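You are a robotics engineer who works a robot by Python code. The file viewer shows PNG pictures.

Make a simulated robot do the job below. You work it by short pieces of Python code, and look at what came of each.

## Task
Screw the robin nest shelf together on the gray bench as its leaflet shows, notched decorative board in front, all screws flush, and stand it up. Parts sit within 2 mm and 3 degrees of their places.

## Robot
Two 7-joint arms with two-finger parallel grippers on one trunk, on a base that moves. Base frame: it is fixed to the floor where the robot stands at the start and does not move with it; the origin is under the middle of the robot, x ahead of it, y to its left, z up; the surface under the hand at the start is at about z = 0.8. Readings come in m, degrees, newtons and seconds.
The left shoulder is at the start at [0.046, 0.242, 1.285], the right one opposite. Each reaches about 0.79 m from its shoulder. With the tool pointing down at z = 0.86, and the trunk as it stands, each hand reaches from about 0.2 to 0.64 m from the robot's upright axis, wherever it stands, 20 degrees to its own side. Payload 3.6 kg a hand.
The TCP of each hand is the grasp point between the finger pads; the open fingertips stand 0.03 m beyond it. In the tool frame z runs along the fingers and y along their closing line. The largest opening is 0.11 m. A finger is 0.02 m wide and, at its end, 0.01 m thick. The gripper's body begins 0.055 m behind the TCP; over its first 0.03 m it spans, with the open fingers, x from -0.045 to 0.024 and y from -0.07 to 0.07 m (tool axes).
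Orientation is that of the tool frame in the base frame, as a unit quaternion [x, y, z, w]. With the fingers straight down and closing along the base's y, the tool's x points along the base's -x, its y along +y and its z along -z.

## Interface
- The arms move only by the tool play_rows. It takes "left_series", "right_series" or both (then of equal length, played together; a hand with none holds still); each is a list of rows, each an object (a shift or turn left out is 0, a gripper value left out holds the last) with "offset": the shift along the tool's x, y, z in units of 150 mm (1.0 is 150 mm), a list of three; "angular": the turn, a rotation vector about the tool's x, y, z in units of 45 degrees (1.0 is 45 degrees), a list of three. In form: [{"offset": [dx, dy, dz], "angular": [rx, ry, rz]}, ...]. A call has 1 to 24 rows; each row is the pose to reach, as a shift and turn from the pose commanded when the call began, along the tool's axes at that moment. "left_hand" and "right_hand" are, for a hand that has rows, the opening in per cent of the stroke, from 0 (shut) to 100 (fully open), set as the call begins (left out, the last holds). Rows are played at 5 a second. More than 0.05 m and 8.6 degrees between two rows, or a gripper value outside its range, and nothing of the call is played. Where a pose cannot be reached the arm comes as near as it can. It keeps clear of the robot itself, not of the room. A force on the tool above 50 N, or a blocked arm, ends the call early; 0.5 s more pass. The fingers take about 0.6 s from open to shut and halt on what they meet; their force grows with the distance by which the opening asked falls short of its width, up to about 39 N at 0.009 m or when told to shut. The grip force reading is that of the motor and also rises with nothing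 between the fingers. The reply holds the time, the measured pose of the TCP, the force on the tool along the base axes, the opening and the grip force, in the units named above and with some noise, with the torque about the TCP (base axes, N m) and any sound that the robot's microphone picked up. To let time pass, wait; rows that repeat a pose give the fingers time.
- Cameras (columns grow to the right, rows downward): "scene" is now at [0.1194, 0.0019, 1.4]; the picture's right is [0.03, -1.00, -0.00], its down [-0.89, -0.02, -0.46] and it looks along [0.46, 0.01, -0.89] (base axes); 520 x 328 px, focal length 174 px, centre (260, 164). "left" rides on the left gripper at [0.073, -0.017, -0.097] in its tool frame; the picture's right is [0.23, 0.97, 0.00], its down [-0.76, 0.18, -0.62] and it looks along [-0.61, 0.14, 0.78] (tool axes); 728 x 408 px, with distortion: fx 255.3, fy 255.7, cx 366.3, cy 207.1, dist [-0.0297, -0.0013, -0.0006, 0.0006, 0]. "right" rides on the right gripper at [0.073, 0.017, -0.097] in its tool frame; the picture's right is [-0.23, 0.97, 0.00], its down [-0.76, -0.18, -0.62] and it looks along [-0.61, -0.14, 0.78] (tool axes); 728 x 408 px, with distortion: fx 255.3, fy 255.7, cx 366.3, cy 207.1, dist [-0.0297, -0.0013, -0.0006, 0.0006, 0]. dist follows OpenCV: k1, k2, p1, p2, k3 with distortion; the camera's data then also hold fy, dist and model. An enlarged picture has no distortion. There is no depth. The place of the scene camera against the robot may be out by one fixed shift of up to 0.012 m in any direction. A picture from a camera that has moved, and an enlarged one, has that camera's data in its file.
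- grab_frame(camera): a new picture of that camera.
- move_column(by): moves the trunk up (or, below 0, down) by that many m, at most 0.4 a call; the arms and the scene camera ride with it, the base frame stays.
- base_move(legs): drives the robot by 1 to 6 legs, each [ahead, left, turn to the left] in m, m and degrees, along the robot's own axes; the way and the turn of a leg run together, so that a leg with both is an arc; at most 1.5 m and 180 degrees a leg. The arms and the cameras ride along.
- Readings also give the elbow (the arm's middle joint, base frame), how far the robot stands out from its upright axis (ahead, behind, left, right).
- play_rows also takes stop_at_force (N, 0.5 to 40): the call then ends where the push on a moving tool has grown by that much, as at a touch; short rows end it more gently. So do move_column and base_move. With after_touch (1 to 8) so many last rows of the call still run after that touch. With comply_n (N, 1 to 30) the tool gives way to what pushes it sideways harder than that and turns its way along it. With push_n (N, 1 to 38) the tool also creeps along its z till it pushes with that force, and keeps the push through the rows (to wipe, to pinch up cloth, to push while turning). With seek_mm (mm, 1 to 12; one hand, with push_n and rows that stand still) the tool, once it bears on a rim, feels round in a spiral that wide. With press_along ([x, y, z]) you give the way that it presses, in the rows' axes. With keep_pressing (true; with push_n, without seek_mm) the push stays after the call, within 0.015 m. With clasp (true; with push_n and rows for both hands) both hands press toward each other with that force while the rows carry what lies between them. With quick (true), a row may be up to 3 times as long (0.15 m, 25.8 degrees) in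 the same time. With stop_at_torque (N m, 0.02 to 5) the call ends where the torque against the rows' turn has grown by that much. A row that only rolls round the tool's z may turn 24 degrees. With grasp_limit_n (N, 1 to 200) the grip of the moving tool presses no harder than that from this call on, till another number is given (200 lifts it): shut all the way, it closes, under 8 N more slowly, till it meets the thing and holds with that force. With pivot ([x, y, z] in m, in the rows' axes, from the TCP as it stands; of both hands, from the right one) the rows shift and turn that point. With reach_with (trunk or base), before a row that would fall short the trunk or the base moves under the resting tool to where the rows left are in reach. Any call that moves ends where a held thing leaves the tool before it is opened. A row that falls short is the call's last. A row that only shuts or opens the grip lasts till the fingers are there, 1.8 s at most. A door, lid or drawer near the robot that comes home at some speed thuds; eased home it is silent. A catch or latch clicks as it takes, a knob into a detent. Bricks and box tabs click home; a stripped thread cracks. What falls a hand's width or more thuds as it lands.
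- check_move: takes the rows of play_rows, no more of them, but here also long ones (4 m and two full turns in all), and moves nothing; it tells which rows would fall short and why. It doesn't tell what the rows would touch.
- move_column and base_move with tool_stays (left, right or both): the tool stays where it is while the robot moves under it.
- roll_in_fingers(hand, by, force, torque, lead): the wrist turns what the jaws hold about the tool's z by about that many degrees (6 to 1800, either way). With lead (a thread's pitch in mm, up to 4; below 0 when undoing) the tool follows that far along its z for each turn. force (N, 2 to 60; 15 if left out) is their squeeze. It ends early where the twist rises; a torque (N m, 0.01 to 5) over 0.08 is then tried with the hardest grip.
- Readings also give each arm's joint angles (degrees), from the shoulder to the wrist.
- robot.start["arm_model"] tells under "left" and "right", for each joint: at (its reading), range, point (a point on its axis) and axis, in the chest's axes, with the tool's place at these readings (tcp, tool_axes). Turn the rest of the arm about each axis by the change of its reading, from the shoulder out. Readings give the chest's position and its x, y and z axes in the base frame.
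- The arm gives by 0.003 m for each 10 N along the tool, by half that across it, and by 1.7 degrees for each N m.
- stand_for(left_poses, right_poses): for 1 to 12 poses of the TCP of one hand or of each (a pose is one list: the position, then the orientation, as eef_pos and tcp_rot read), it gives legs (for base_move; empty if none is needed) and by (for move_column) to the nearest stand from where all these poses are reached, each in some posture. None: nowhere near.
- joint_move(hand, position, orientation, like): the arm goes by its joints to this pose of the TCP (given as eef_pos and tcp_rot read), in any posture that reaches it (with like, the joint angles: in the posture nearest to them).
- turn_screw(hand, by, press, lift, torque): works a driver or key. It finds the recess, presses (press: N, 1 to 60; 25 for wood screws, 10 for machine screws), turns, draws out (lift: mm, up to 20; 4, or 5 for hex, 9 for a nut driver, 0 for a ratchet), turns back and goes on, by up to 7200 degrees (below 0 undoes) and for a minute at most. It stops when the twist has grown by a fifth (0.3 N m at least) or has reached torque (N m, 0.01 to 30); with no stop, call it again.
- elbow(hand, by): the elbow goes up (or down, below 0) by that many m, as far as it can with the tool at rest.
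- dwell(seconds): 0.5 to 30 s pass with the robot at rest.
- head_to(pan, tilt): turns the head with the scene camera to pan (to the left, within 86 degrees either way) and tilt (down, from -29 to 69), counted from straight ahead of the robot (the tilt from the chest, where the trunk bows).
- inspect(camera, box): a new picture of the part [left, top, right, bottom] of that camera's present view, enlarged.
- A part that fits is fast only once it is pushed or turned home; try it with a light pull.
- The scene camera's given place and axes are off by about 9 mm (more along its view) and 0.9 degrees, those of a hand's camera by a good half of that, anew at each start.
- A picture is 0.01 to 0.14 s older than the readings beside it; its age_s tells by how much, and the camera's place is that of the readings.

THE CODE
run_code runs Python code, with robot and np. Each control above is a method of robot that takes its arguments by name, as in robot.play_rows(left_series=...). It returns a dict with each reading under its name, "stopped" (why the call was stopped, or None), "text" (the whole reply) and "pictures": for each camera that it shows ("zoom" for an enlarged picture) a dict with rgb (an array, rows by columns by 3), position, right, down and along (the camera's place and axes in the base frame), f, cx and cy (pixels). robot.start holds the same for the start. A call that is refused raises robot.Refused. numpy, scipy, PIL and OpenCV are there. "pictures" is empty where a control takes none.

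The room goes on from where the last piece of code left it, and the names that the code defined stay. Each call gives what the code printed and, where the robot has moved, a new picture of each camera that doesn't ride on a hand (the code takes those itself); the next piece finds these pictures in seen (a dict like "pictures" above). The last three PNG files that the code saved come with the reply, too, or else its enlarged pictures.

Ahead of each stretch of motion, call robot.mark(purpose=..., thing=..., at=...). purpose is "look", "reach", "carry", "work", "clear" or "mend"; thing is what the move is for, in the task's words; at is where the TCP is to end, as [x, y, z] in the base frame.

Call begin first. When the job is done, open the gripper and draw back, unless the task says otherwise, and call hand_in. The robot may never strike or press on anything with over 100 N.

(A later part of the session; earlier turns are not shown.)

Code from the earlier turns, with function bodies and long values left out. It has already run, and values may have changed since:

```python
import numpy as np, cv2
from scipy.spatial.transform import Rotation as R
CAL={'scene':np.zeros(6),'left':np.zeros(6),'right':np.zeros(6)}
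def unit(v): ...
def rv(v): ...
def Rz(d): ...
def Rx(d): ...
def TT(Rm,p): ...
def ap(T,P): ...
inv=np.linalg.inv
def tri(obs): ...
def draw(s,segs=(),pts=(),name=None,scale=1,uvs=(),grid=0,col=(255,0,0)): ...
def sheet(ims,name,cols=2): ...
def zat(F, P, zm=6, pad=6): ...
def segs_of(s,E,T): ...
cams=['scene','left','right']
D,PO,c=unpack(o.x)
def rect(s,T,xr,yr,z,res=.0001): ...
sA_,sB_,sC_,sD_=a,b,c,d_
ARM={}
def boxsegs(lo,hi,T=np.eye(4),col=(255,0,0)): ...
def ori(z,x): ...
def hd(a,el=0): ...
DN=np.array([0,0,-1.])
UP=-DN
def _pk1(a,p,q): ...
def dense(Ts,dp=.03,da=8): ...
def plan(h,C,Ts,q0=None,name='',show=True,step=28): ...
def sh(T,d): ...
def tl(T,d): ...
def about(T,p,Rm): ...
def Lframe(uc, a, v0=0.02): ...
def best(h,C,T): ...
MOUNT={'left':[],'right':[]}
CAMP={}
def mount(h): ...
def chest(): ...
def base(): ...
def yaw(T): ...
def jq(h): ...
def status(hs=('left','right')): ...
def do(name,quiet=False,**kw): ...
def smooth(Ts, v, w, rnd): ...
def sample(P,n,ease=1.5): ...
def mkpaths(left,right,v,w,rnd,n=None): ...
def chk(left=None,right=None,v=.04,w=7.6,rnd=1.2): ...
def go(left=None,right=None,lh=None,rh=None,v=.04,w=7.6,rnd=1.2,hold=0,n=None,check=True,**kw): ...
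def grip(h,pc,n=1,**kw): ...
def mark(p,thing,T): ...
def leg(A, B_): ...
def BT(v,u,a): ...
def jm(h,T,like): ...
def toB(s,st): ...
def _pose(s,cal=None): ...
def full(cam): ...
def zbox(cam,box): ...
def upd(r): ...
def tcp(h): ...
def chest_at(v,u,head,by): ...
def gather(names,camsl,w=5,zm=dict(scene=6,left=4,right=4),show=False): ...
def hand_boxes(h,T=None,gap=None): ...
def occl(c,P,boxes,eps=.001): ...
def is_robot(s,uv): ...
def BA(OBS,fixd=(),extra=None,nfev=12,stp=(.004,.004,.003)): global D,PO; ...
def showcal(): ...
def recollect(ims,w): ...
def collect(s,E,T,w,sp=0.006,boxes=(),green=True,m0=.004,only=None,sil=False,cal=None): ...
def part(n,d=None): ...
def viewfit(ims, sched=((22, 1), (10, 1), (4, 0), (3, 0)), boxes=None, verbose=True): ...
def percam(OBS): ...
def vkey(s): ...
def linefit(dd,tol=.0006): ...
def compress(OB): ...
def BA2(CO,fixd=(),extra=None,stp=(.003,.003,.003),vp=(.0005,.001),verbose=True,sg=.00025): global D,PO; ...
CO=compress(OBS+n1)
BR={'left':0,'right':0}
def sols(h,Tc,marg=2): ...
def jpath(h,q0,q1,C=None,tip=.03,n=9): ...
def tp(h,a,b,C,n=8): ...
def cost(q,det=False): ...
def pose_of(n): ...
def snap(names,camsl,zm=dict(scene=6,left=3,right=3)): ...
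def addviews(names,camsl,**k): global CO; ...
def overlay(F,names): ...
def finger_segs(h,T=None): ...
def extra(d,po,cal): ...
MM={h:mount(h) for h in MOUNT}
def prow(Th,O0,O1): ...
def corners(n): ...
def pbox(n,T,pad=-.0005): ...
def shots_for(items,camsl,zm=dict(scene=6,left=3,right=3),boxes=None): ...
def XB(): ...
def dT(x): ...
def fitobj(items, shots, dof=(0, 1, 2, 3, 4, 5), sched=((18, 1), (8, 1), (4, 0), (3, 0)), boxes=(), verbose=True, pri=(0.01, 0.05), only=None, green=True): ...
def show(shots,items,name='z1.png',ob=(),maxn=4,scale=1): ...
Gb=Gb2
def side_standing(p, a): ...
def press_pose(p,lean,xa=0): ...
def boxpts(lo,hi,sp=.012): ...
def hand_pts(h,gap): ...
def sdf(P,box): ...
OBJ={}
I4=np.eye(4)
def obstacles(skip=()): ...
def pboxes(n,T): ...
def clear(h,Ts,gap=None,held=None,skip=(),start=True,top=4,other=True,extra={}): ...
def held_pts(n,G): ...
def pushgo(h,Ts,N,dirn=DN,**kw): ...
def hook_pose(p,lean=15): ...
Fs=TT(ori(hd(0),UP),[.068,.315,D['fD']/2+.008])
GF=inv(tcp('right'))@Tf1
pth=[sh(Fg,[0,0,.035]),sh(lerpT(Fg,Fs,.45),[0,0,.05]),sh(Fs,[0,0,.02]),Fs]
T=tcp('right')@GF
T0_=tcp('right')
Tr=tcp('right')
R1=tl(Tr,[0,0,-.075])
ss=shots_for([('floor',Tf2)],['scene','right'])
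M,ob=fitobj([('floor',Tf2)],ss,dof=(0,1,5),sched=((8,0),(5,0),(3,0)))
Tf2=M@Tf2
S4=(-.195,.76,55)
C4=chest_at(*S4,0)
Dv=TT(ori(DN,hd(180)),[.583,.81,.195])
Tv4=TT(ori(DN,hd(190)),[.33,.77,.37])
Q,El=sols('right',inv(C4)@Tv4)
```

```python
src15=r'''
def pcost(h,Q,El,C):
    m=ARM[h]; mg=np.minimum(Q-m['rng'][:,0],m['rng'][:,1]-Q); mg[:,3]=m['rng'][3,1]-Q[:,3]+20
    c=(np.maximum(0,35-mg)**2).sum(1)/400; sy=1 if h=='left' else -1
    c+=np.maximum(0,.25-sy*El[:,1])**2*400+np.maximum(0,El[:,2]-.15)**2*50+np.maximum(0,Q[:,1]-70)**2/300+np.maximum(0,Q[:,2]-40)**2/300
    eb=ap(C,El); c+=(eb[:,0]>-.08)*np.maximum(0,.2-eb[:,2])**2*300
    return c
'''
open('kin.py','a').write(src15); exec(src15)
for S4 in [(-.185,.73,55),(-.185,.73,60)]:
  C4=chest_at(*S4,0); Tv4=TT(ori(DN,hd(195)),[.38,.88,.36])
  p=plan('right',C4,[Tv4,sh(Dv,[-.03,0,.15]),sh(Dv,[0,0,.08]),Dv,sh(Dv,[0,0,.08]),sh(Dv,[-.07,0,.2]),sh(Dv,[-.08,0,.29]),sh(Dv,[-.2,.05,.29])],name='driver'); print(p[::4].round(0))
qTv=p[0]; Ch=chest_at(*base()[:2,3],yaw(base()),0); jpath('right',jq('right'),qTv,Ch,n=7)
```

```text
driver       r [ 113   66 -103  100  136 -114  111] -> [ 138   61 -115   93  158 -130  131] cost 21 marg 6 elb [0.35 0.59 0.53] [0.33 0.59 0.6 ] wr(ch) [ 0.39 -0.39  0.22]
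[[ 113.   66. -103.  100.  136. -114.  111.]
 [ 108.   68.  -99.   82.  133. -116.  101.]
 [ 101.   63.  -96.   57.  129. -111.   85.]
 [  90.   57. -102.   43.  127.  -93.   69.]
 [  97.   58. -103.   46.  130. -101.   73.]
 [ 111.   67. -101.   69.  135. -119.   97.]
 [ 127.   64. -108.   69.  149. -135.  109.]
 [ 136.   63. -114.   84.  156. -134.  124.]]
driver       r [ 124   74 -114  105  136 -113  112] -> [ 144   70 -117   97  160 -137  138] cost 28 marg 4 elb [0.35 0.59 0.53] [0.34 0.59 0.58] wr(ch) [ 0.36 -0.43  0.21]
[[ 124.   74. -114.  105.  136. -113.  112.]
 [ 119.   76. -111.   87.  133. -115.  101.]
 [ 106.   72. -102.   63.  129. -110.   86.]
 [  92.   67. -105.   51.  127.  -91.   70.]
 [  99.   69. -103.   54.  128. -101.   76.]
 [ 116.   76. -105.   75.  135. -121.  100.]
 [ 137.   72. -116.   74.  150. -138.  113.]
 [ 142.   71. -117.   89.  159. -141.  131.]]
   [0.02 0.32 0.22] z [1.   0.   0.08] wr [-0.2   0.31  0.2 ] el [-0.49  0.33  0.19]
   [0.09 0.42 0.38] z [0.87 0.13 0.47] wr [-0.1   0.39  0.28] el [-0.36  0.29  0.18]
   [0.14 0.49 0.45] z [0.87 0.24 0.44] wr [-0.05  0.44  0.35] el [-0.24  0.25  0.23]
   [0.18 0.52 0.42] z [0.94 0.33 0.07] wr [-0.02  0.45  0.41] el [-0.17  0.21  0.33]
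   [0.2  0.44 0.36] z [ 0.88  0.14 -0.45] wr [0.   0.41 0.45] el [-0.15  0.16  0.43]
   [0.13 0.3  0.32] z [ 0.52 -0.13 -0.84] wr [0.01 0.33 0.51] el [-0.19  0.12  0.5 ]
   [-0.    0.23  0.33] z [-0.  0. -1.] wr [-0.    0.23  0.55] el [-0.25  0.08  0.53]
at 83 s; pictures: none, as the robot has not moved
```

```python
S4=(-.185,.73,55); C4=chest_at(*S4,0); Tv4=TT(ori(DN,hd(195)),[.38,.88,.36])
p=plan('right',C4,[Tv4,sh(Dv,[-.03,0,.15]),sh(Dv,[0,0,.08]),Dv],name='driver'); qTv=p[0]
mark('reach','electric driver',Dv)
do('move_column',by=.1); status()
go(right=[TT(ori(hd(0,8),UP),[.01,.3,.31])]); status(['right'])
Tv=base()@inv(BT(*S4))@Tv4; print(Tv[:3,3]); jm('right',Tv,qTv); status()
```

```text
driver       r [ 108   66  -96  100  136 -117  114] -> [ 85  55 -99  40 126 -90  66] cost 3 marg 28 elb [0.35 0.59 0.52] [0.35 0.65 0.45] wr(ch) [ 0.49 -0.58 -0.07]
l p [-0.1488  0.9859  0.1968] z [ 0.996  0.094 -0.014] x [-0.093  0.996  0.002] F [-0.4  0.  -3.7] M [-0.05  0.37 -0.02] gap 0.0173 38.9 q [  3  79 -66 126 -52 -84  65]
r p [-0.0072  0.3158  0.1857] z [1.    0.001 0.001] x [-0.001  0.005  1.   ] F [-0.   1.3  0.1] M [0.05 0.02 0.  ] gap 0.0771 0.0 q [ -19   -2   14  119 -120   11  -62]
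r p [0.0101 0.2979 0.31  ] z [0.99 0.   0.14] x [-0.14   0.001  0.99 ] F [-0.2 -0.4  0. ] M [0. 0. 0.] gap 0.0771 0.1 q [ -10   -4   21  132 -146   27  -42]
[0.0297 0.2693 0.36  ]
l p [-0.1481  0.9872  0.1996] z [ 0.996  0.092 -0.012] x [-0.092  0.996  0.002] F [-0.2 -0.1 -3.8] M [0.   0.37 0.02] gap 0.0173 38.4 q [  0  79 -63 125 -53 -83  65]
r p [0.0291 0.2703 0.3603] z [-0.001  0.    -1.   ] x [-0.829  0.559  0.001] F [ 0.3 -0.3 -1.1] M [-0.    0.01 -0.04] gap 0.0771 0.1 q [ 106   66  -94  101  136 -118  114]
at 93 s; pictures: scene
```

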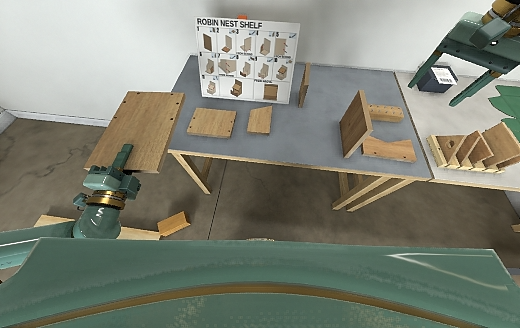

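```python
lg=leg(base(),BT(*S4)); print(lg)
do('base_move',legs=[lg]); print(base()[:3,3],yaw(base())); status(['right'])
do('head_to',pan=-40,tilt=45)
Fr=full('right'); Fs=full('scene'); P=[[.583,.81,.22],[.583,.81,.05],[.583,.68,.05],[.583,.88,.2]]
a=zat(Fr,P); b=zat(Fs,P); sheet([Fr.rgb,a.rgb,cv2.resize(b.rgb,None,fx=1.24,fy=1.24)],'z1.png'); dA,dS=a,b
```

```text
[0.3068, -0.0234, 49.2]
[-0.1886  0.7315 -0.7979] 55.703846333006204
r p [0.3737 0.8869 0.3601] z [-0.  0. -1.] x [-0.961 -0.276  0.   ] F [-0.6 -0.3 -0.5] M [-0.03 -0.02  0.  ] gap 0.0771 0.0 q [ 106   66  -94  101  136 -118  114]
at 98 s; pictures: scene, z1.png
```

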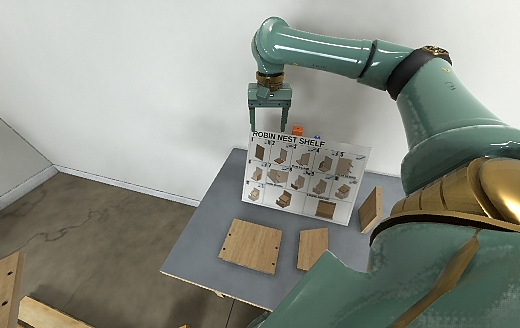

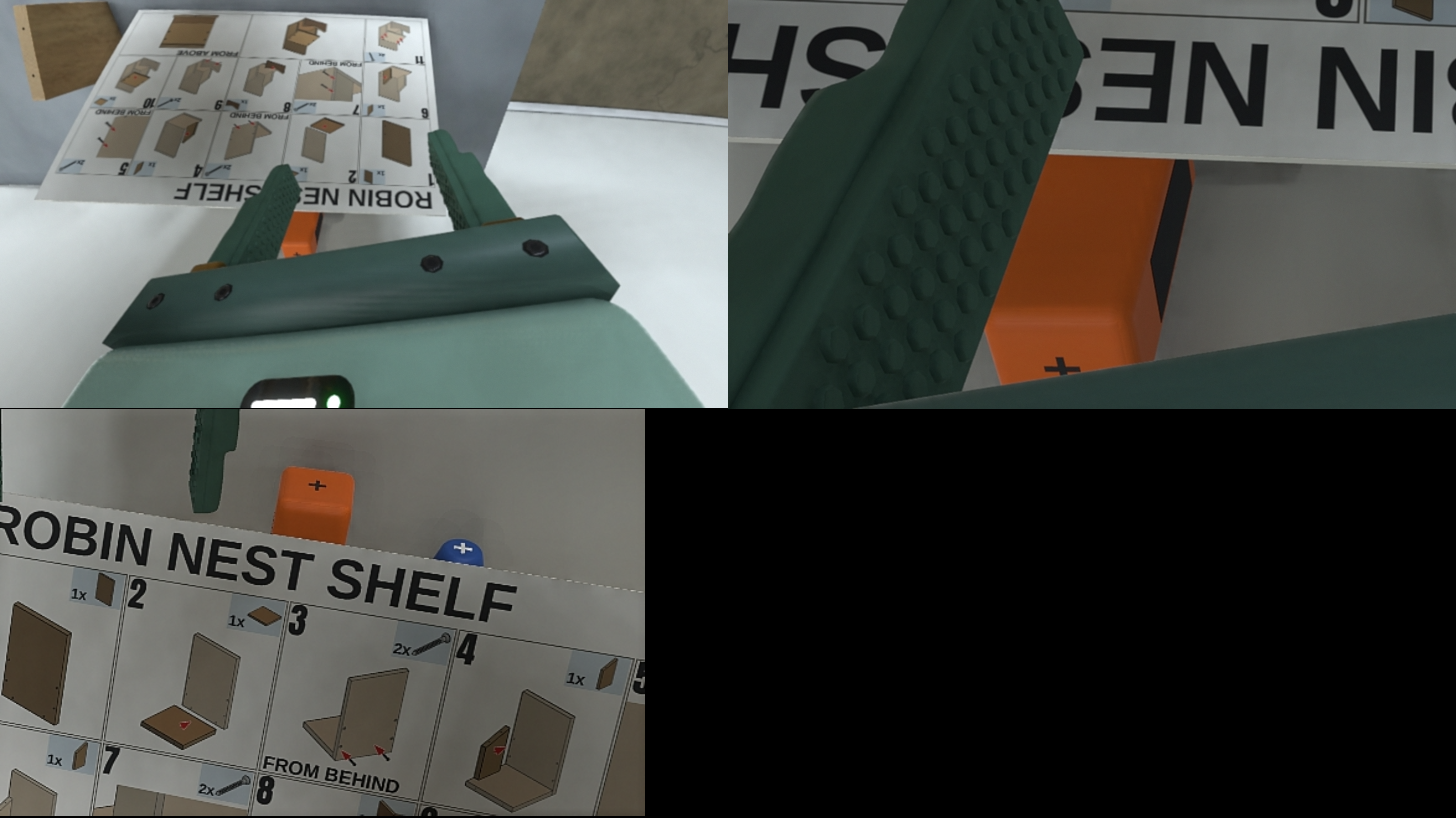

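```python
Pd,e=tri([(dA,(1061-728,369)),(dS,(317/1.24,(486-409)/1.24)),(sD_,(np.array((1102,497))-[728,459])/1.4)]); print(Pd,e)
print('blue',tri([(dS,(462/1.24,(548-409)/1.24)),(sD_,(np.array((1199,535))-[728,459])/1.4)]))
Ta=TT(ori(DN,hd(180)),[Pd[0]-.012,Pd[1],Pd[2]+.075])
XT={'drv':(I4,Pd+[-.025,-.025,-.2],Pd+[.025,.025,0])}
clear('right',[sh(Ta,[-.03,.01,.05]),Ta],extra=XT)
go(right=[sh(Ta,[-.03,.01,.05]),Ta],rh=80); status(['right'])
Fr=full('right'); a=zat(Fr,[Pd+[-.03,-.03,0],Pd+[.03,.03,0],Pd+[-.04,0,-.2]]); dB_=a; sheet([Fr.rgb,a.rgb],'z1.png')
```

```text
[0.5746 0.8025 0.2246] [0.09, 0.72, 0.69]
blue (array([0.588 , 0.7151, 0.1913]), [0.54, 0.54])
clear r ['wrist-wall 37@0.95', 'fing-drv 47@0.95', 'body-wall 47@0.95', 'fing-leaflet 61@0.52']
r p [0.5652 0.803  0.2981] z [-0.005 -0.001 -1.   ] x [-1.    -0.004  0.005] F [0.1 0.2 0.5] M [ 0.01 -0.01 -0.01] gap 0.0885 0.1 q [  94   64  -89   56  125 -110   83]
at 100 s; pictures: scene, z1.png
```

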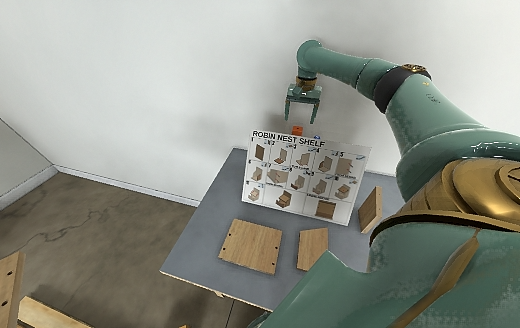

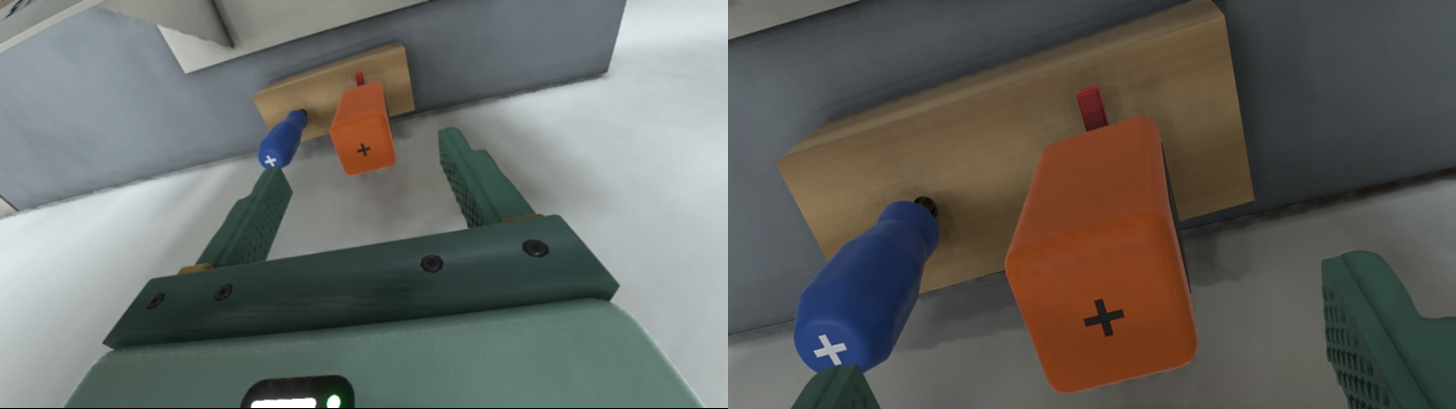

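```python
Pd,e=tri([(dA,(1061-728,369)),(dS,(317/1.24,(486-409)/1.24)),(sD_,(np.array((1102,497))-[728,459])/1.4),(dB_,(1104-728,317))]); print(Pd,e)
for q in [(1005,263),(1055,394),(1199,358),(1170,213)]: print(dB_.hit((q[0]-728,q[1]),Pd[2]-.003))
print('stand top',[dB_.hit((q[0]-728,q[1]),.07).round(4) for q in [(776,161),(1224,13),(1254,200),(927,205)]])
Fs=full('scene'); b=zat(Fs,[Pd+[0,0,-.02]],zm=10); a2=zat(Fr,[Pd+[-.01,0,-.03]],zm=6)
def drv_segs(T,wx=.02,wy=.018,L=.11): return boxsegs([-wx,-wy,-L],[wx,wy,0],T,(0,255,255))
Td0=TT(np.eye(3),Pd)
sheet([draw(a2,drv_segs(Td0)),draw(b,drv_segs(Td0),scale=1.24),draw(dA,drv_segs(Td0)),draw(zbox('scene',[280,118,330,150]),scale=1.24)],'z1.png')
```

```text
[0.5754 0.8025 0.2243] [0.29, 0.59, 0.94, 0.59]
[0.5582 0.7819 0.2213]
[0.5964 0.7835 0.2213]
[0.5944 0.8235 0.2213]
[0.5556 0.823  0.2213]
stand top [array([0.5474, 0.6651, 0.07  ]), array([0.5384, 0.8542, 0.07  ]), array([0.6088, 0.8571, 0.07  ]), array([0.5787, 0.7198, 0.07  ])]
at 100 s; pictures: z1.png
```

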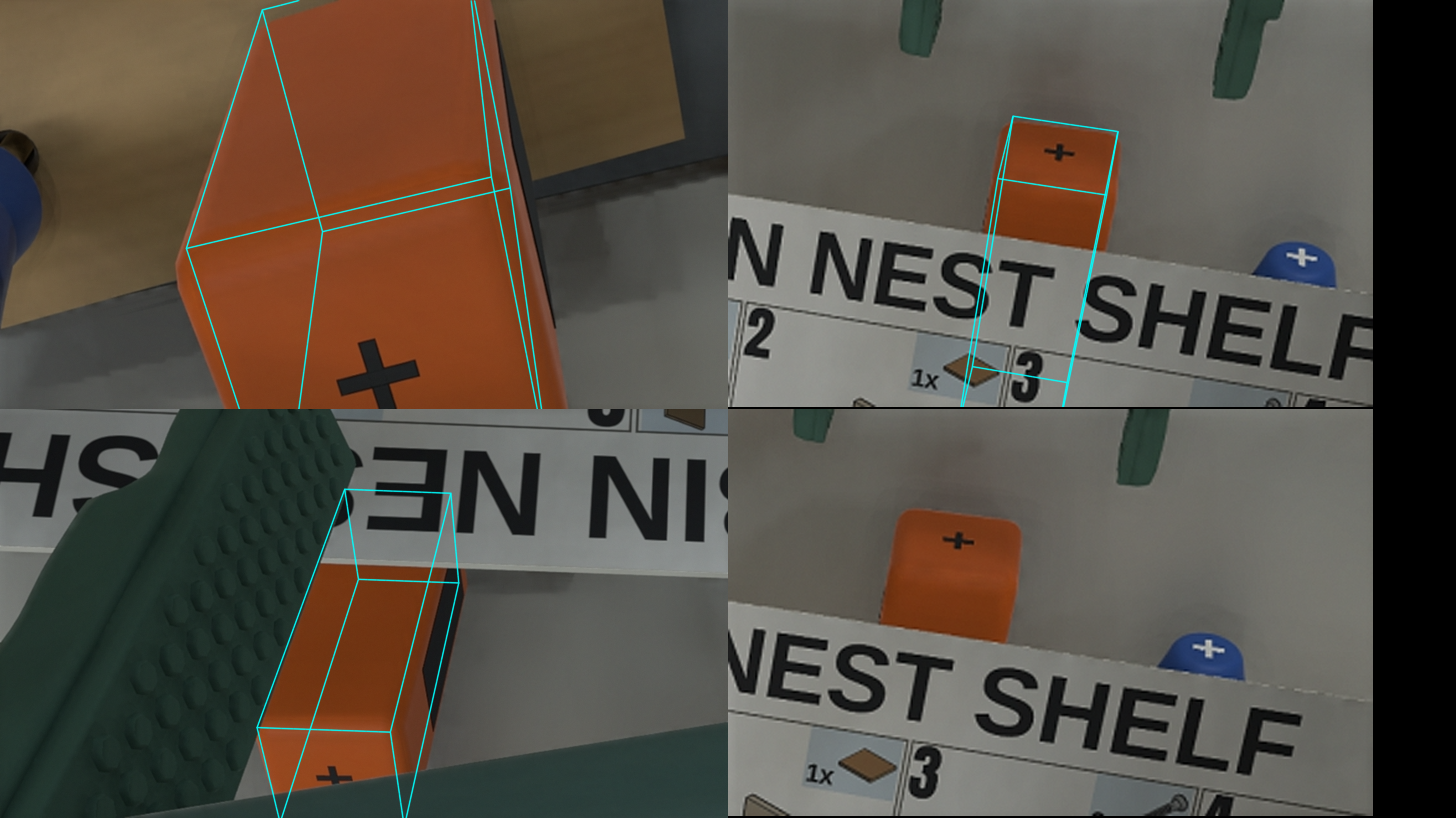

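```python
def plane_of(s,q1,q2):
    o,d1=s.ray(q1); _,d2=s.ray(q2); n=unit(np.cross(d1,d2)); return n,n@o
pls=[plane_of(dA,(0,141),(727,170)),plane_of(dS,(0,(492-409)/1.24),(644/1.24,(593-409)/1.24)),plane_of(sD_,(np.array((857,491))-[728,459])/1.4,(np.array((1289,545))-[728,459])/1.4)]
for u in (.75,.85):
    A=np.array([p[0][[0,2]] for p in pls]); b=np.array([p[1]-p[0][1]*u for p in pls]); x=np.linalg.lstsq(A,b,rcond=None)[0]; print(u,x,A@x-b)
s=zat(Fs,[ap(tcp('right'),[.07,.02,-.1])],zm=8)
draw(s,boxsegs([.055,.002,-.13],[.098,.036,-.087],tcp('right')),pts=[CAMP['right'].pose()[0]],name='z1.png',scale=1.5)
a3=zbox('right',[0,0,200,112]); draw(a3,name='z2.png')
```

```text
0.75 [0.4634 0.2637] [ 0.0001  0.0005 -0.0003]
0.85 [0.4647 0.2627] [ 0.0001  0.0006 -0.0004]
at 100 s; pictures: z1.png, z2.png
```

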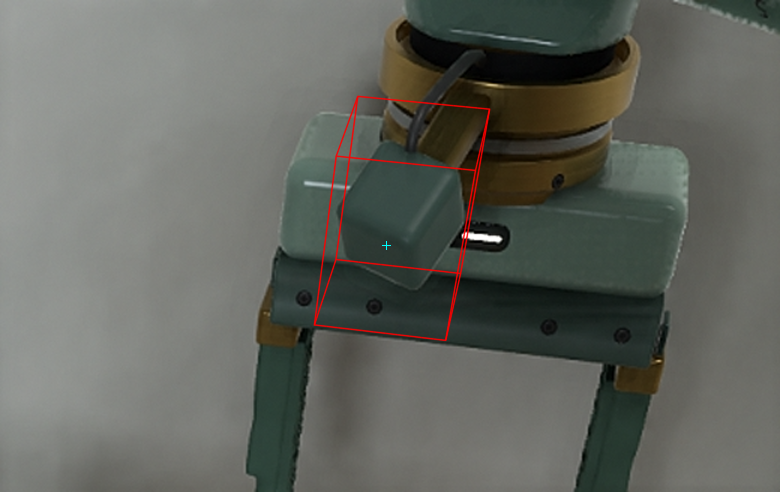

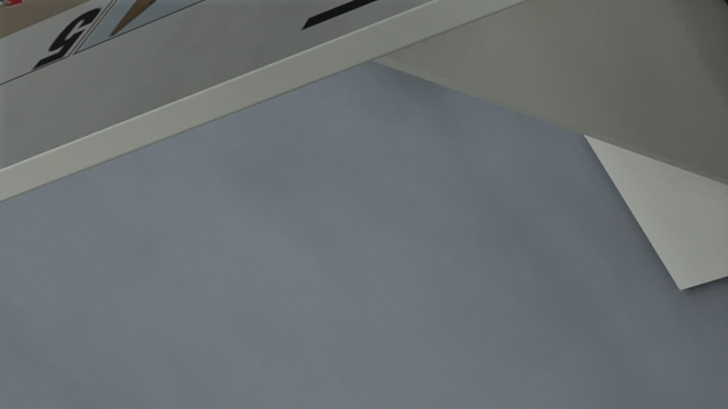

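```python
Dv=TT(ori(DN,hd(182.5)),Pd+[0,0,-.049])
go(right=[sh(Dv,[0,0,.085]),sh(Dv,[0,0,.05])],rh=62,v=.025,rnd=.6); status(['right'])
Fr=full('right'); a=zat(Fr,[Pd+[-.03,-.04,0],Pd+[.03,.04,0],Pd+[-.04,0,-.15]]); Td0=TT(Rz(2.5),Pd)
sheet([draw(a,drv_segs(Td0,.021,.021)),Fr.rgb],'z1.png'); dC=a
```

```text
r p [0.5747 0.8045 0.2259] z [ 0.007  0.001 -1.   ] x [-0.999 -0.04  -0.007] F [0.1 0.8 0. ] M [ 0.02  0.   -0.03] gap 0.0685 0.0 q [ 84  61 -88  50 120 -97  71]
at 102 s; pictures: scene, z1.png
```

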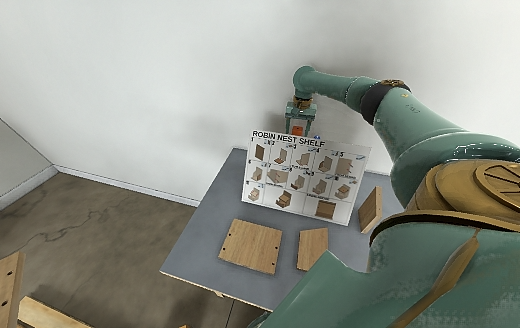

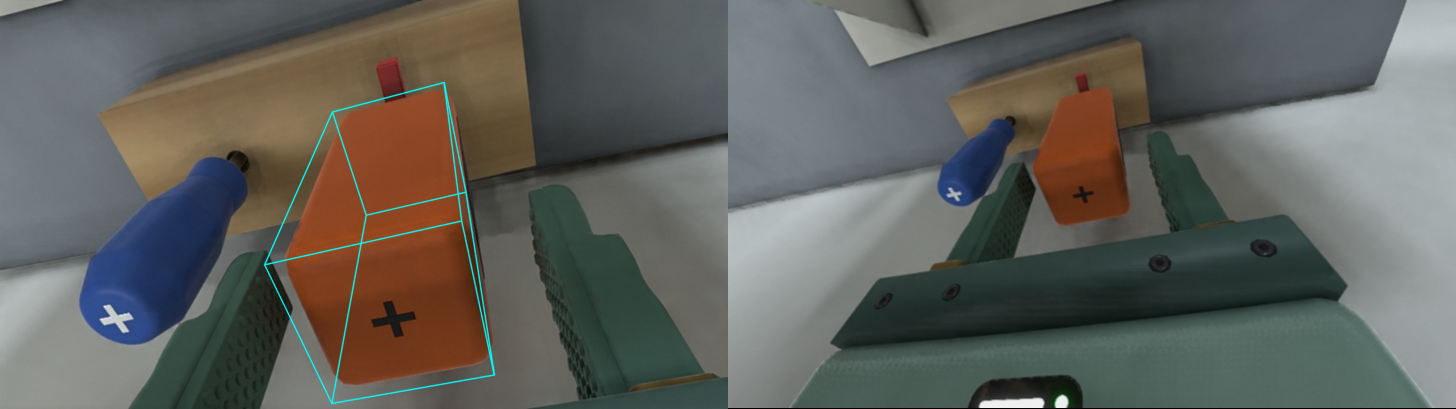

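```python
def toolcam(s):  # true camera pose in the tool frame
    return mount(s.cam)@TT(rv(CAL[s.cam][3:]),CAL[s.cam][:3])
def toolray(s,uv):
    M=toolcam(s); return M[:3,3],M[:3,:3]@s.norm(uv)[0]
o,d=toolray(dC,(393,319)); c=o+d*(0.001-o[2])/d[2]; print('cross in tool',c, len(MOUNT['right']), mount('right')[:3,3], MM['right'][:3,3])
Tr=tcp('right'); go(right=[tl(Tr,[np.clip(c[0],-.002,.002),np.clip(c[1],-.002,.002),.05])],v=.02); status(['right'])
grip('right',0,n=2,grasp_limit_n=200); status(['right']); Dgrip=tcp('right')
Fr=full('right'); draw(Fr,name='z1.png')
```

```text
cross in tool [ 0.001  -0.0005  0.001 ] 43 [ 0.0727  0.017  -0.0968] [ 0.0718  0.0166 -0.0971]
r p [0.5738 0.802  0.176 ] z [ 0.007  0.001 -1.   ] x [-0.999 -0.041 -0.007] F [ 0.6  0.7 -0.6] M [ 0.02  0.   -0.01] gap 0.0685 0.0 q [ 78  59 -87  46 118 -90  67]
r p [0.5732 0.8033 0.1769] z [ 0.009  0.002 -1.   ] x [-0.999 -0.039 -0.009] F [-0.   0.1  1.7] M [-0.02  0.03 -0.03] gap 0.0421 39.2 q [ 78  59 -87  46 118 -90  67]
at 104 s; pictures: scene, z1.png
```

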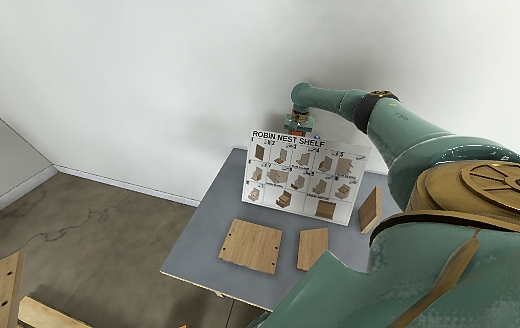

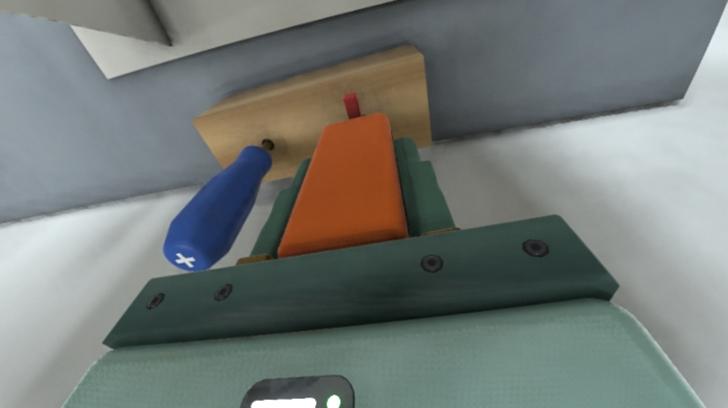

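```python
refD=dict(full=Fr,z=zbox('right',[180,30,450,181]),T=Dgrip.copy(),base=base().copy(),q=jq('right'))
Tr=tcp('right'); out=[sh(Tr,[0,0,.09]),sh(Tr,[-.04,.005,.2]),sh(Tr,[-.045,.01,.30]),TT(ori(DN,hd(190)),[.4,.87,.48])]
print(chk(right=out)); mark('carry','electric driver',out[-1])
go(right=[out[0]],v=.022); status(['right'])
refD['up']=zbox('right',[230,30,450,153]); refD['Tup']=tcp('right'); draw(refD['up'],name='z1.png')
```

```text
every row is in reach
r p [0.5745 0.7999 0.2672] z [ 0.005  0.001 -1.   ] x [-0.999 -0.039 -0.005] F [-0.5 -0.3 -2.8] M [0.03 0.01 0.  ] gap 0.0421 39.0 q [  89   63  -88   52  122 -104   75]
at 106 s; pictures: scene, z1.png
```

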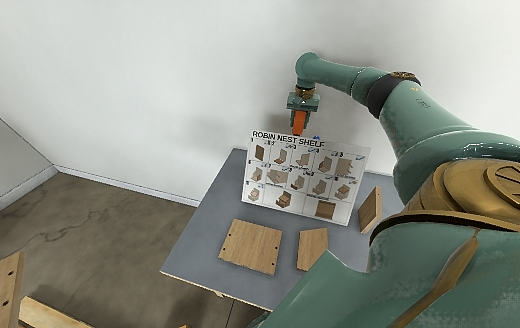

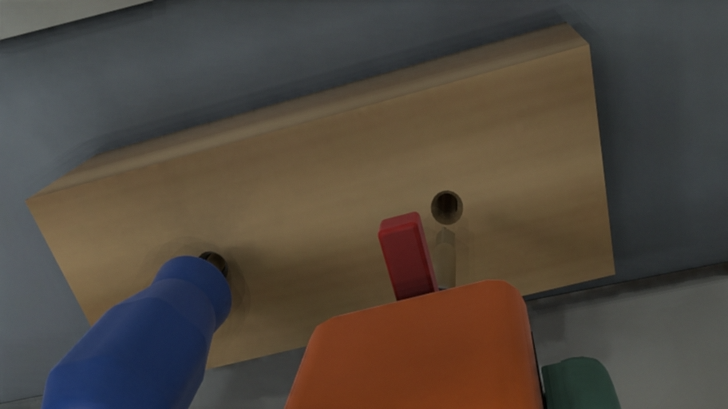

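```python
refD['hole']=refD['up'].hit((447,207),.07); print(refD['hole'])
go(right=out[1:],rnd=.8); status(['right'])
Fs=full('scene'); Tr=tcp('right'); s=zat(Fs,[ap(Tr,[0,0,-.05]),ap(Tr,[0,0,.18])]); s2=zat(Fs,[ap(Tr,[0,0,.14])],zm=8); Fr=full('right'); s3=zat(Fr,[ap(Tr,[0,0,.16])],zm=8)
pts=[ap(Tr,[0,0,z]) for z in np.arange(.06,.19,.02)]
sheet([draw(s,pts=pts,scale=1.3),draw(s2,pts=pts,scale=1.3),draw(s3,pts=pts)],'z1.png'); tipshots=[(s2,Tr),(s3,Tr)]
```

```text
[0.5768 0.8009 0.07  ]
r p [0.3992 0.8721 0.4798] z [-0.     0.002 -1.   ] x [-0.985 -0.174  0.   ] F [-0.5  0.  -3.7] M [-0.04 -0.03  0.01] gap 0.0421 38.9 q [ 123   62  -97   88  157 -139  127]
at 108 s; pictures: scene, z1.png
```

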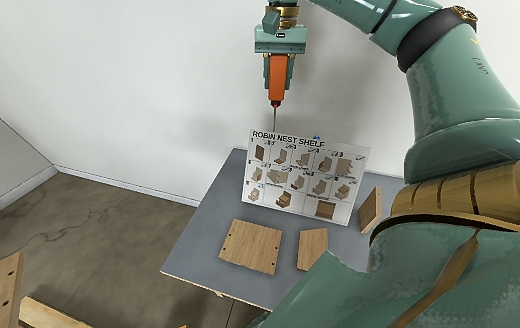

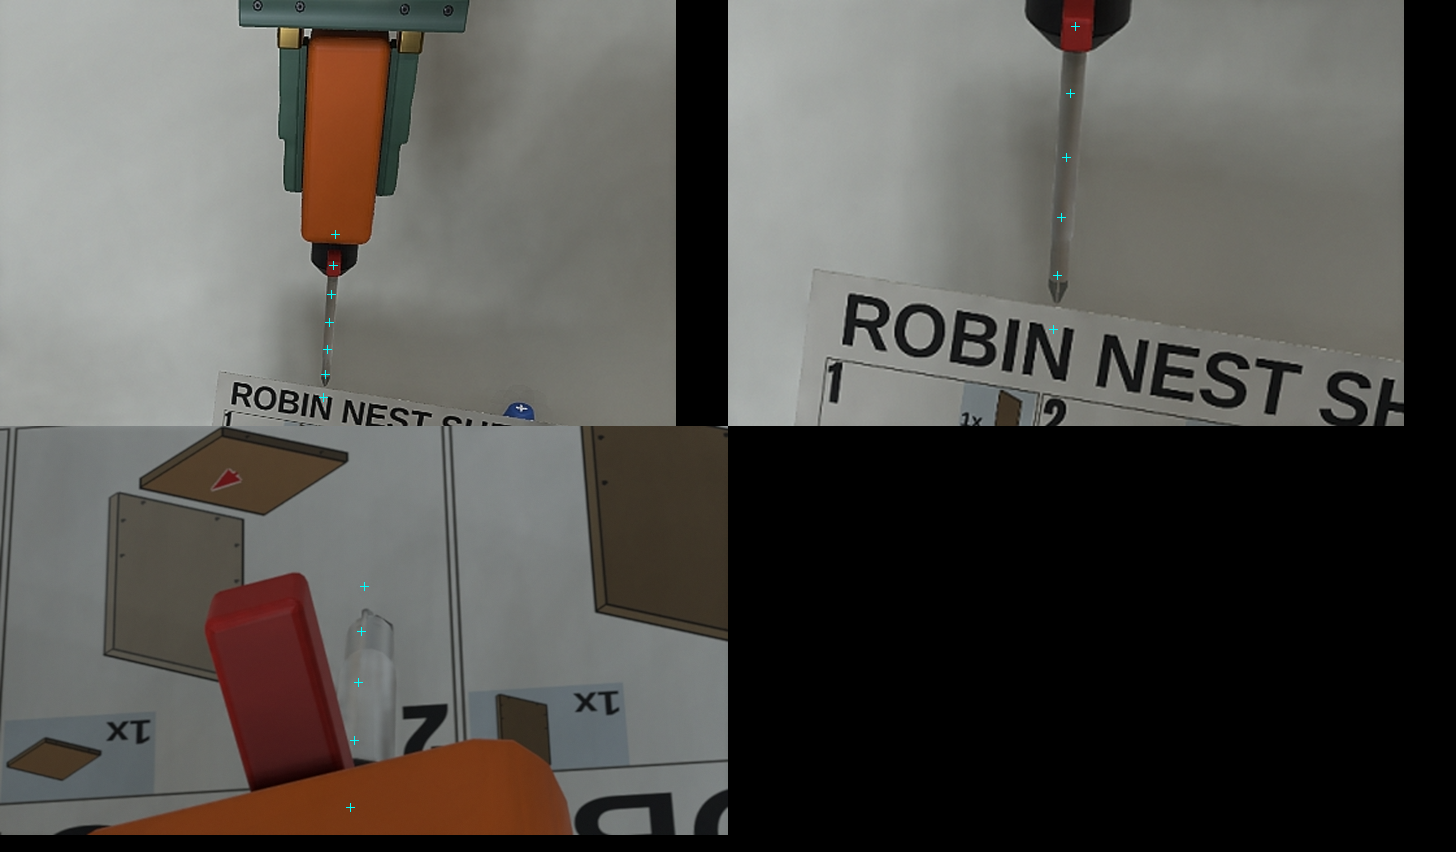

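```python
TIPD=np.array([0,.0005,.170])
S5=(-.275,.46,0); mark('carry','back board',[.14,.55,.2])
lg=leg(base(),BT(*S5)); print(lg); do('base_move',legs=[lg]); print(base()[:3,3],yaw(base()))
do('head_to',pan=-8,tilt=55); status()
sheet([full('left').rgb,full('right').rgb],'z1.png')
```

```text
[-0.2112, -0.2079, -55.6]
[-0.2722  0.4553 -0.7979] 0.5038463330062083
l p [0.0678 0.8144 0.1998] z [ 1.     0.001 -0.013] x [-0.001  1.     0.002] F [-0.3 -0.2 -3.7] M [0.01 0.35 0.  ] gap 0.0173 39.3 q [  0  78 -63 125 -53 -83  65]
r p [0.1822 0.0539 0.4803] z [-0.003 -0.001 -1.   ] x [-0.706  0.708  0.001] F [ 0.2  0.2 -3.4] M [-0.01  0.02 -0.02] gap 0.0421 38.6 q [ 123   62  -98   88  157 -140  127]
at 113 s; pictures: scene, z1.png
```

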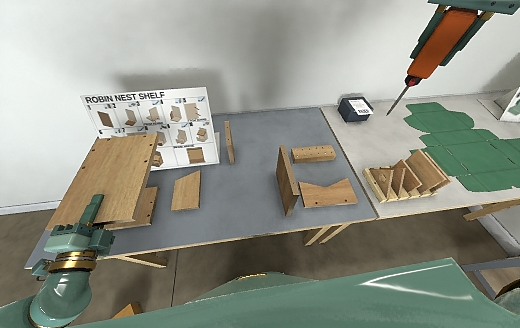

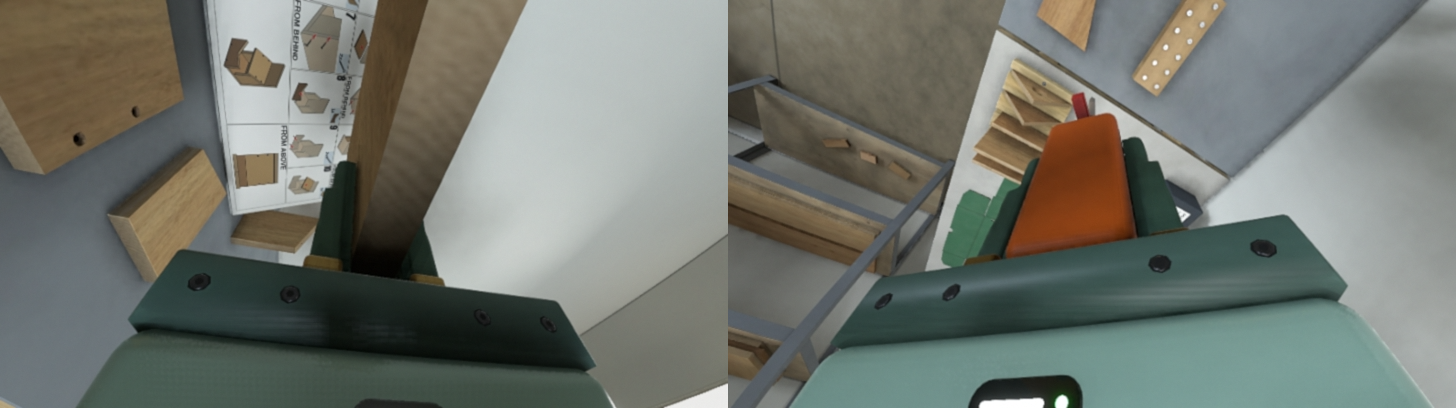

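```python
MM={h:mount(h) for h in MOUNT}
def XB(): return [(tcp('right'),[-.025,-.025,-.05],[.045,.025,.1]),(tcp('right'),[-.005,-.005,.1],[.005,.005,.175])]+([pbox('back',tcp('left')@Gb,.003)] if HOLD.get('left')=='back' else [])
HOLD={'left':'back'}
bx=hand_boxes('left')+hand_boxes('right')+XB()+[pbox('floor',Tf2,.003)]
sn=snap(['roof','sA','front','block'],cams)
for c in cams:
    if sn[c]: CO+=compress(viewfit(sn[c],sched=((8,0),(4,0),(3,0)),boxes=bx))
CO=[o for o in CO]; BA2(CO,stp=(.001,.001,.001),extra=extra); showcal(); OBJ.update({n:pose_of(n) for n in('roof','sA','front','block')})
HOLD={'left':None}
ss=shots_for([('floor',Tf2)],['scene']); M,ob=fitobj([('floor',Tf2)],ss,dof=(0,1,5),sched=((8,0),(5,0),(3,0))); Tf2=M@Tf2; OBJ['floor']=Tf2
def dark_on(s,Tface,c,r=.004,fr=.6):
    im,xs,ys=rect(s,Tface,(c[0]-r,c[0]+r),(c[1]-r,c[1]+r),0,res=.00005); g=cv2.GaussianBlur(im[...,0].astype(np.float32),(0,0),2); bg=np.median(g); w=np.maximum(0,(bg*fr+g.min()*(1-fr))-g)
    return np.array([(w.sum(0)*xs).sum(),(w.sum(1)*ys).sum()])/w.sum(),2*np.sqrt((g<(bg+g.min())/2).sum()/np.pi)*.00005,im
Ftop=Tf2@TT(ori([1,0,0],[0,1,0]),[D['fD'],0,0]); Fs=full('scene'); ims_=[]
for y in (-.055,.055):
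    s=zat(Fs,[ap(Ftop,[y,.0087,0])],zm=6); c,dia,im=dark_on(s,Ftop,(y,.0087)); print(c*1e3,dia*1e3); ims_.append(im)
show(ss,[('floor',Tf2)],ob=ob)
Fr=full('right'); sr=zat(Fr,ap(pose_of('block'),corners('block')),zm=6); sc=zat(Fs,ap(pose_of('block'),corners('block')),zm=8); sheet([draw(sr,segs_of(sr,part('block'),pose_of('block'))),draw(sc,segs_of(sc,part('block'),pose_of('block')),scale=1.24)],'z2.png')
```

```text
scene 502 med 0.08 inl 0.99 [-1.   5.2  3.  11.8  7.2  0.5]
left 147 med 0.07 inl 0.94 [-4.  -3.1 -4.1 -0.9 -2.6  8.8]
right 61 med 0.05 inl 1.00 [  5.7   2.6   2.6   1.4 -14.5  -0.9]
s0 42 med 0.07 [ 1.1  0.3  0.1  0.3 -0.5  0.3]
l0 38 med 0.06 [-0.3 -0.6  0.5 -0.  -0.   1.3]
r0 28 med 0.12 [-0.8  0.3 -0.2 -0.6 -0.5  0.2]
s1 48 med 0.06 [ 0.6 -0.2 -0.7  0.1  0.2 -0.1]
l1 33 med 0.11 [ 1.2 -1.3  0.1  0.2  1.7 -1.4]
r1 3 med 0.10 [ 0.6 -0.2  0.4  0.4 -1.1 -1.1]
s1 41 med 0.07 [-0.5  0.1 -0.1 -0.1 -0.4 -0. ]
l1 15 med 0.21 [ 0.   1.1  0.4 -1.7  1.4  0. ]
r1 19 med 0.09 [ 0.6  0.7  0.4  1.8 -1.2 -0.2]
s1 33 med 0.09 [-1.2  0.1  0.6 -0.2  0.6 -0.3]
l1 10 med 0.16 [-0.8 -0.2 -1.   1.2  0.  -0.6]
r1 4 med 0.08 [-0.4 -0.2 -0.4 -0.6  1.   0.5]
sd {'bW': np.float64(0.14), 'z0': np.float64(0.35)} [0.5 0.4 0.5 0.6 0.7 0.7 0.2 0.2 0.4 0.6 0.6 0.7 0.2 0.2 0.4 0.8 0.7 0.7]
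{'bW': 185.1, 'bH': 285.2, 'fW': 184.5, 'fD': 173.5, 'rW': 185.1, 'rD': 140.1, 'sH': 159.9, 'sh': 122.1, 'sD': 94.9, 'nW': 197.9, 'nH': 102.6, 'nh': 67.7, 'kD': 60.0, 'kL': 180.2, 'bt': 17.4, 'ft': 17.3, 'rt': 17.4, 'st': 17.0, 'nt': 17.2, 'kt': 33.9, 'z0': 0.3}
{'scene': [-1.5, 3.4, 2.9, 11.1, 6.9, 0.5], 'left': [-0.6, -4.8, -4.7, 0.1, -4.7, 4.9], 'right': [5.9, 3.6, 1.1, 1.7, -13.7, 0.5], ('st', 1): [0.0, -0.1, 0.3]}
fit ['floor'] 165 med mm 0.06 inl 0.95 d [2.5 0.2 0. ] [0.   0.   0.03] sd [0.3 0.1 1.9]
[-54.9758   8.6916] 2.89171241828232
[55.0649  8.744 ] 2.833894569036936
at 113 s; pictures: z1.png, z2.png
```

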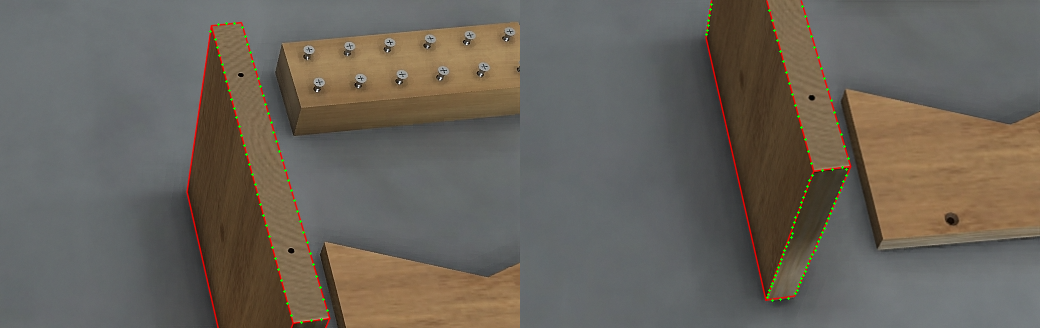

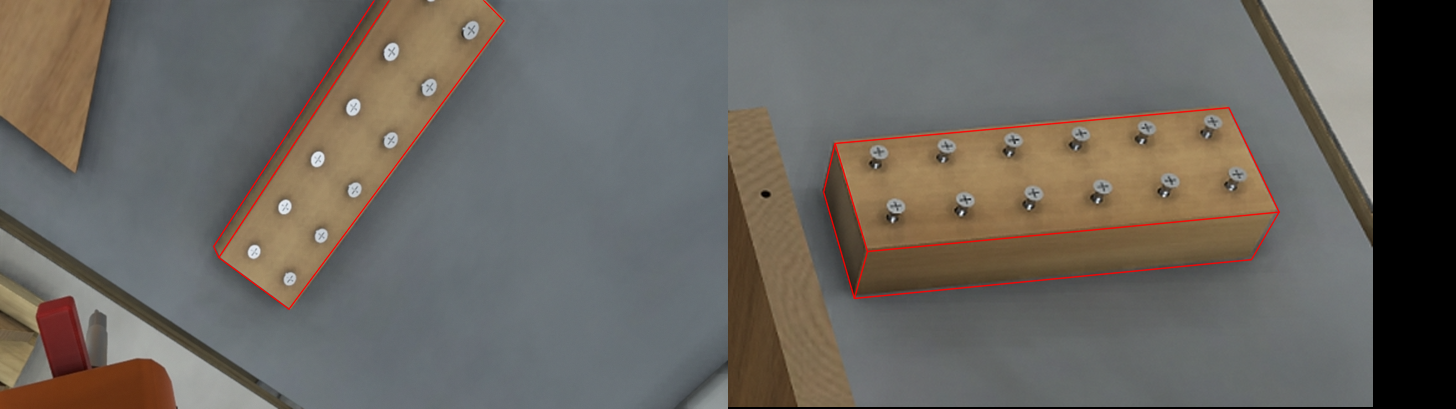

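```python
D['fW']=.185; D['ft']=D['bt']=D['rt']=D['st']=D['nt']=.0174
REL_bf=TT(ori([1,0,0],[0,0,1]),[D['fD'],0,0])   # back in the floor's frame
Tbt=Tf2@REL_bf; P3=Tbt@inv(Gb); print(P3.round(4))
Tl=tcp('left'); hov=sh(P3,[0,0,.008]); m=TT(ori(hd(-50),hd(40)),[.1,.69,.215])
pth=[m,sh(hov,[0,.02,.018]),hov]
print(chk(left=pth)); clear('left',pth,held={'back':held_pts('back',Gb)},top=5)
print(chk(left=pth+[about(P3,[0,.322,0],Rx(a)) for a in(20,40)]+[TT(Rz(-48)@Rx(90)@P3[:3,:3],[.09,.39,.26])]))
```

```text
[[ 1.     -0.003   0.0024  0.1435]
 [ 0.0024  0.0058 -1.      0.5502]
 [ 0.003   1.      0.0058  0.1836]
 [ 0.      0.      0.      1.    ]]
every row is in reach
clear l ['back-floor 8@0.98', 'back-sB1 69@0.58', 'back-leaflet 72@0.26', 'back-sB 80@0.63', 'back-sB2 81@0.56']
left hand would fall short: row 20, 21, 22, 23, 24 (row 20: joint 3, 7 at its end (1 is at the shoulder); short by 0.004 m and 5.0 degrees; another posture of the arm reaches the last pose; with reach_with the robot looks for a place from which the rows are in reach)
at 113 s; pictures: scene
```

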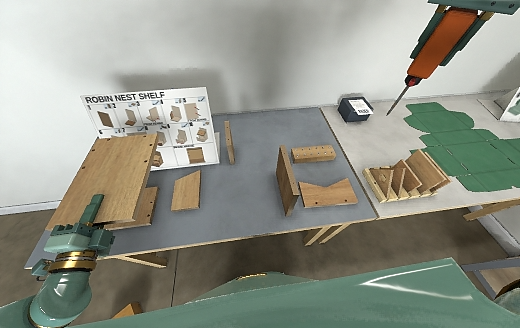

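```python
def upright(yawd,p): return TT(Rz(yawd)@Rx(90)@P3[:3,:3],p)
U=[about(P3,[0,.322,0],Rx(a)) for a in(20,40)]
for nm,mm in(('flat',m),('down',TT(ori(hd(-45,-15),hd(45)),[.09,.68,.26])),('up',TT(ori(hd(-45,12),hd(45)),[.1,.68,.21]))):
    for nm2,rest in(('a',[TT(Rx(65)@P3[:3,:3],[.13,.42,.3]),upright(0,[.12,.39,.27]),upright(-50,[.09,.39,.26])]),('b',[TT(Rz(15)@Rx(65)@P3[:3,:3],[.13,.42,.3]),upright(0,[.12,.39,.27])])):
        print(nm,nm2,chk(left=[mm,sh(hov,[0,.02,.018]),hov]+U+rest)[:150])
for br in (1,-1):
    BR['left']=br; plan('left',chest(),[P3]+U+[TT(Rx(65)@P3[:3,:3],[.13,.42,.3]),upright(0,[.12,.39,.27]),upright(-50,[.09,.39,.26])],name=str(br))
BR['left']=0; p=plan('left',chest(),[Tl]+pth,q0=jq('left')); print(p[::2].round(0))
```

```text
flat a left hand would fall short: row 16, 17, 18, 19, 20, 21, 22, 23, 24 (row 16: joint 3, 7 at its end (1 is at the shoulder); short by 0.011 m and 8.0 deg
flat b left hand would fall short: row 20, 21, 22, 23, 24 (row 20: joint 3, 7 at its end (1 is at the shoulder); short by 0.007 m and 7.0 degrees; another po
down a every row is in reach
down b every row is in reach
up a left hand would fall short: row 16, 17, 18, 19, 20, 21, 22, 23, 24 (row 16: joint 3, 7 at its end (1 is at the shoulder); short by 0.011 m and 9.0 deg
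up b left hand would fall short: row 20, 21, 22, 23, 24 (row 20: joint 3, 7 at its end (1 is at the shoulder); short by 0.007 m and 7.0 degrees; another po
1            l [ 16  19 -16  84 -96  93 -27] -> [  89    2  -92   96 -129  107   10] cost 12 marg 25 elb [-0.14  0.79  0.21] [0.08 0.68 0.46] wr(ch) [ 0.34 -0.07 -0.02]
-1           l [  14   10   -4   84  134 -106 -143] -> [  84    2  -88   96  118 -113  -99] cost 12 marg 25 elb [-0.15  0.75  0.19] [0.08 0.68 0.44] wr(ch) [ 0.34 -0.07 -0.02]
             l [  4  79 -67 125 -52 -84  66] -> [  74   42 -119   85 -136  -64  140] cost 14 marg 19 elb [-0.22  1.    0.4 ] [-0.    0.89  0.39] wr(ch) [ 0.41  0.28 -0.27]
[[   4.   79.  -67.  125.  -52.  -84.   66.]
 [  20.   80.  -82.  123.  -65.  -72.   69.]
 [  40.   80.  -99.  121.  -80.  -61.   75.]
 [  57.   77. -112.  117.  -96.  -53.   87.]
 [  67.   70. -117.  111. -114.  -50.  104.]
 [  71.   60. -117.  101. -131.  -53.  125.]
 [  77.   46. -120.   88. -137.  -65.  142.]]
at 113 s; pictures: scene
```

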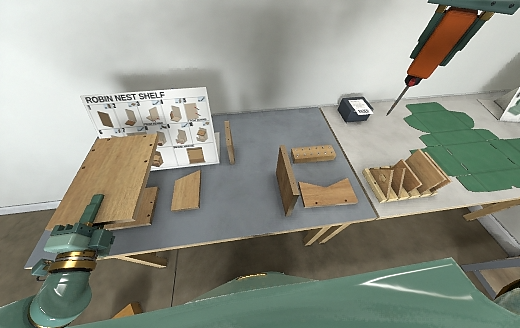

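```python
mm=TT(ori(hd(-45,-20),hd(45)),[.09,.68,.28]); pth=[mm,sh(hov,[0,.02,.03]),hov]
rest=[TT(Rx(65)@P3[:3,:3],[.13,.42,.3]),upright(0,[.12,.39,.27]),upright(-50,[.09,.39,.26])]
print(chk(left=pth+U+rest)); clear('left',pth,held={'back':held_pts('back',Gb)},top=4)
mark('carry','back board',P3); go(left=pth); status(['left']); print(chk(left=U+rest))
sheet([full('left').rgb,full('right').rgb],'z1.png')
```

```text
every row is in reach
clear l ['back-floor 8@1.00', 'back-sB1 59@0.57', 'back-sB 66@0.57', 'back-leaflet 76@0.23']
l p [0.142  0.5494 0.1904] z [ 0.004 -1.     0.   ] x [1.    0.005 0.013] F [-0.2 -0.4 -2.3] M [ 0.3  -0.02 -0.03] gap 0.0173 38.6 q [ 24  34 -38  86 -69  73 -28]
every row is in reach
at 117 s; pictures: scene, z1.png
```

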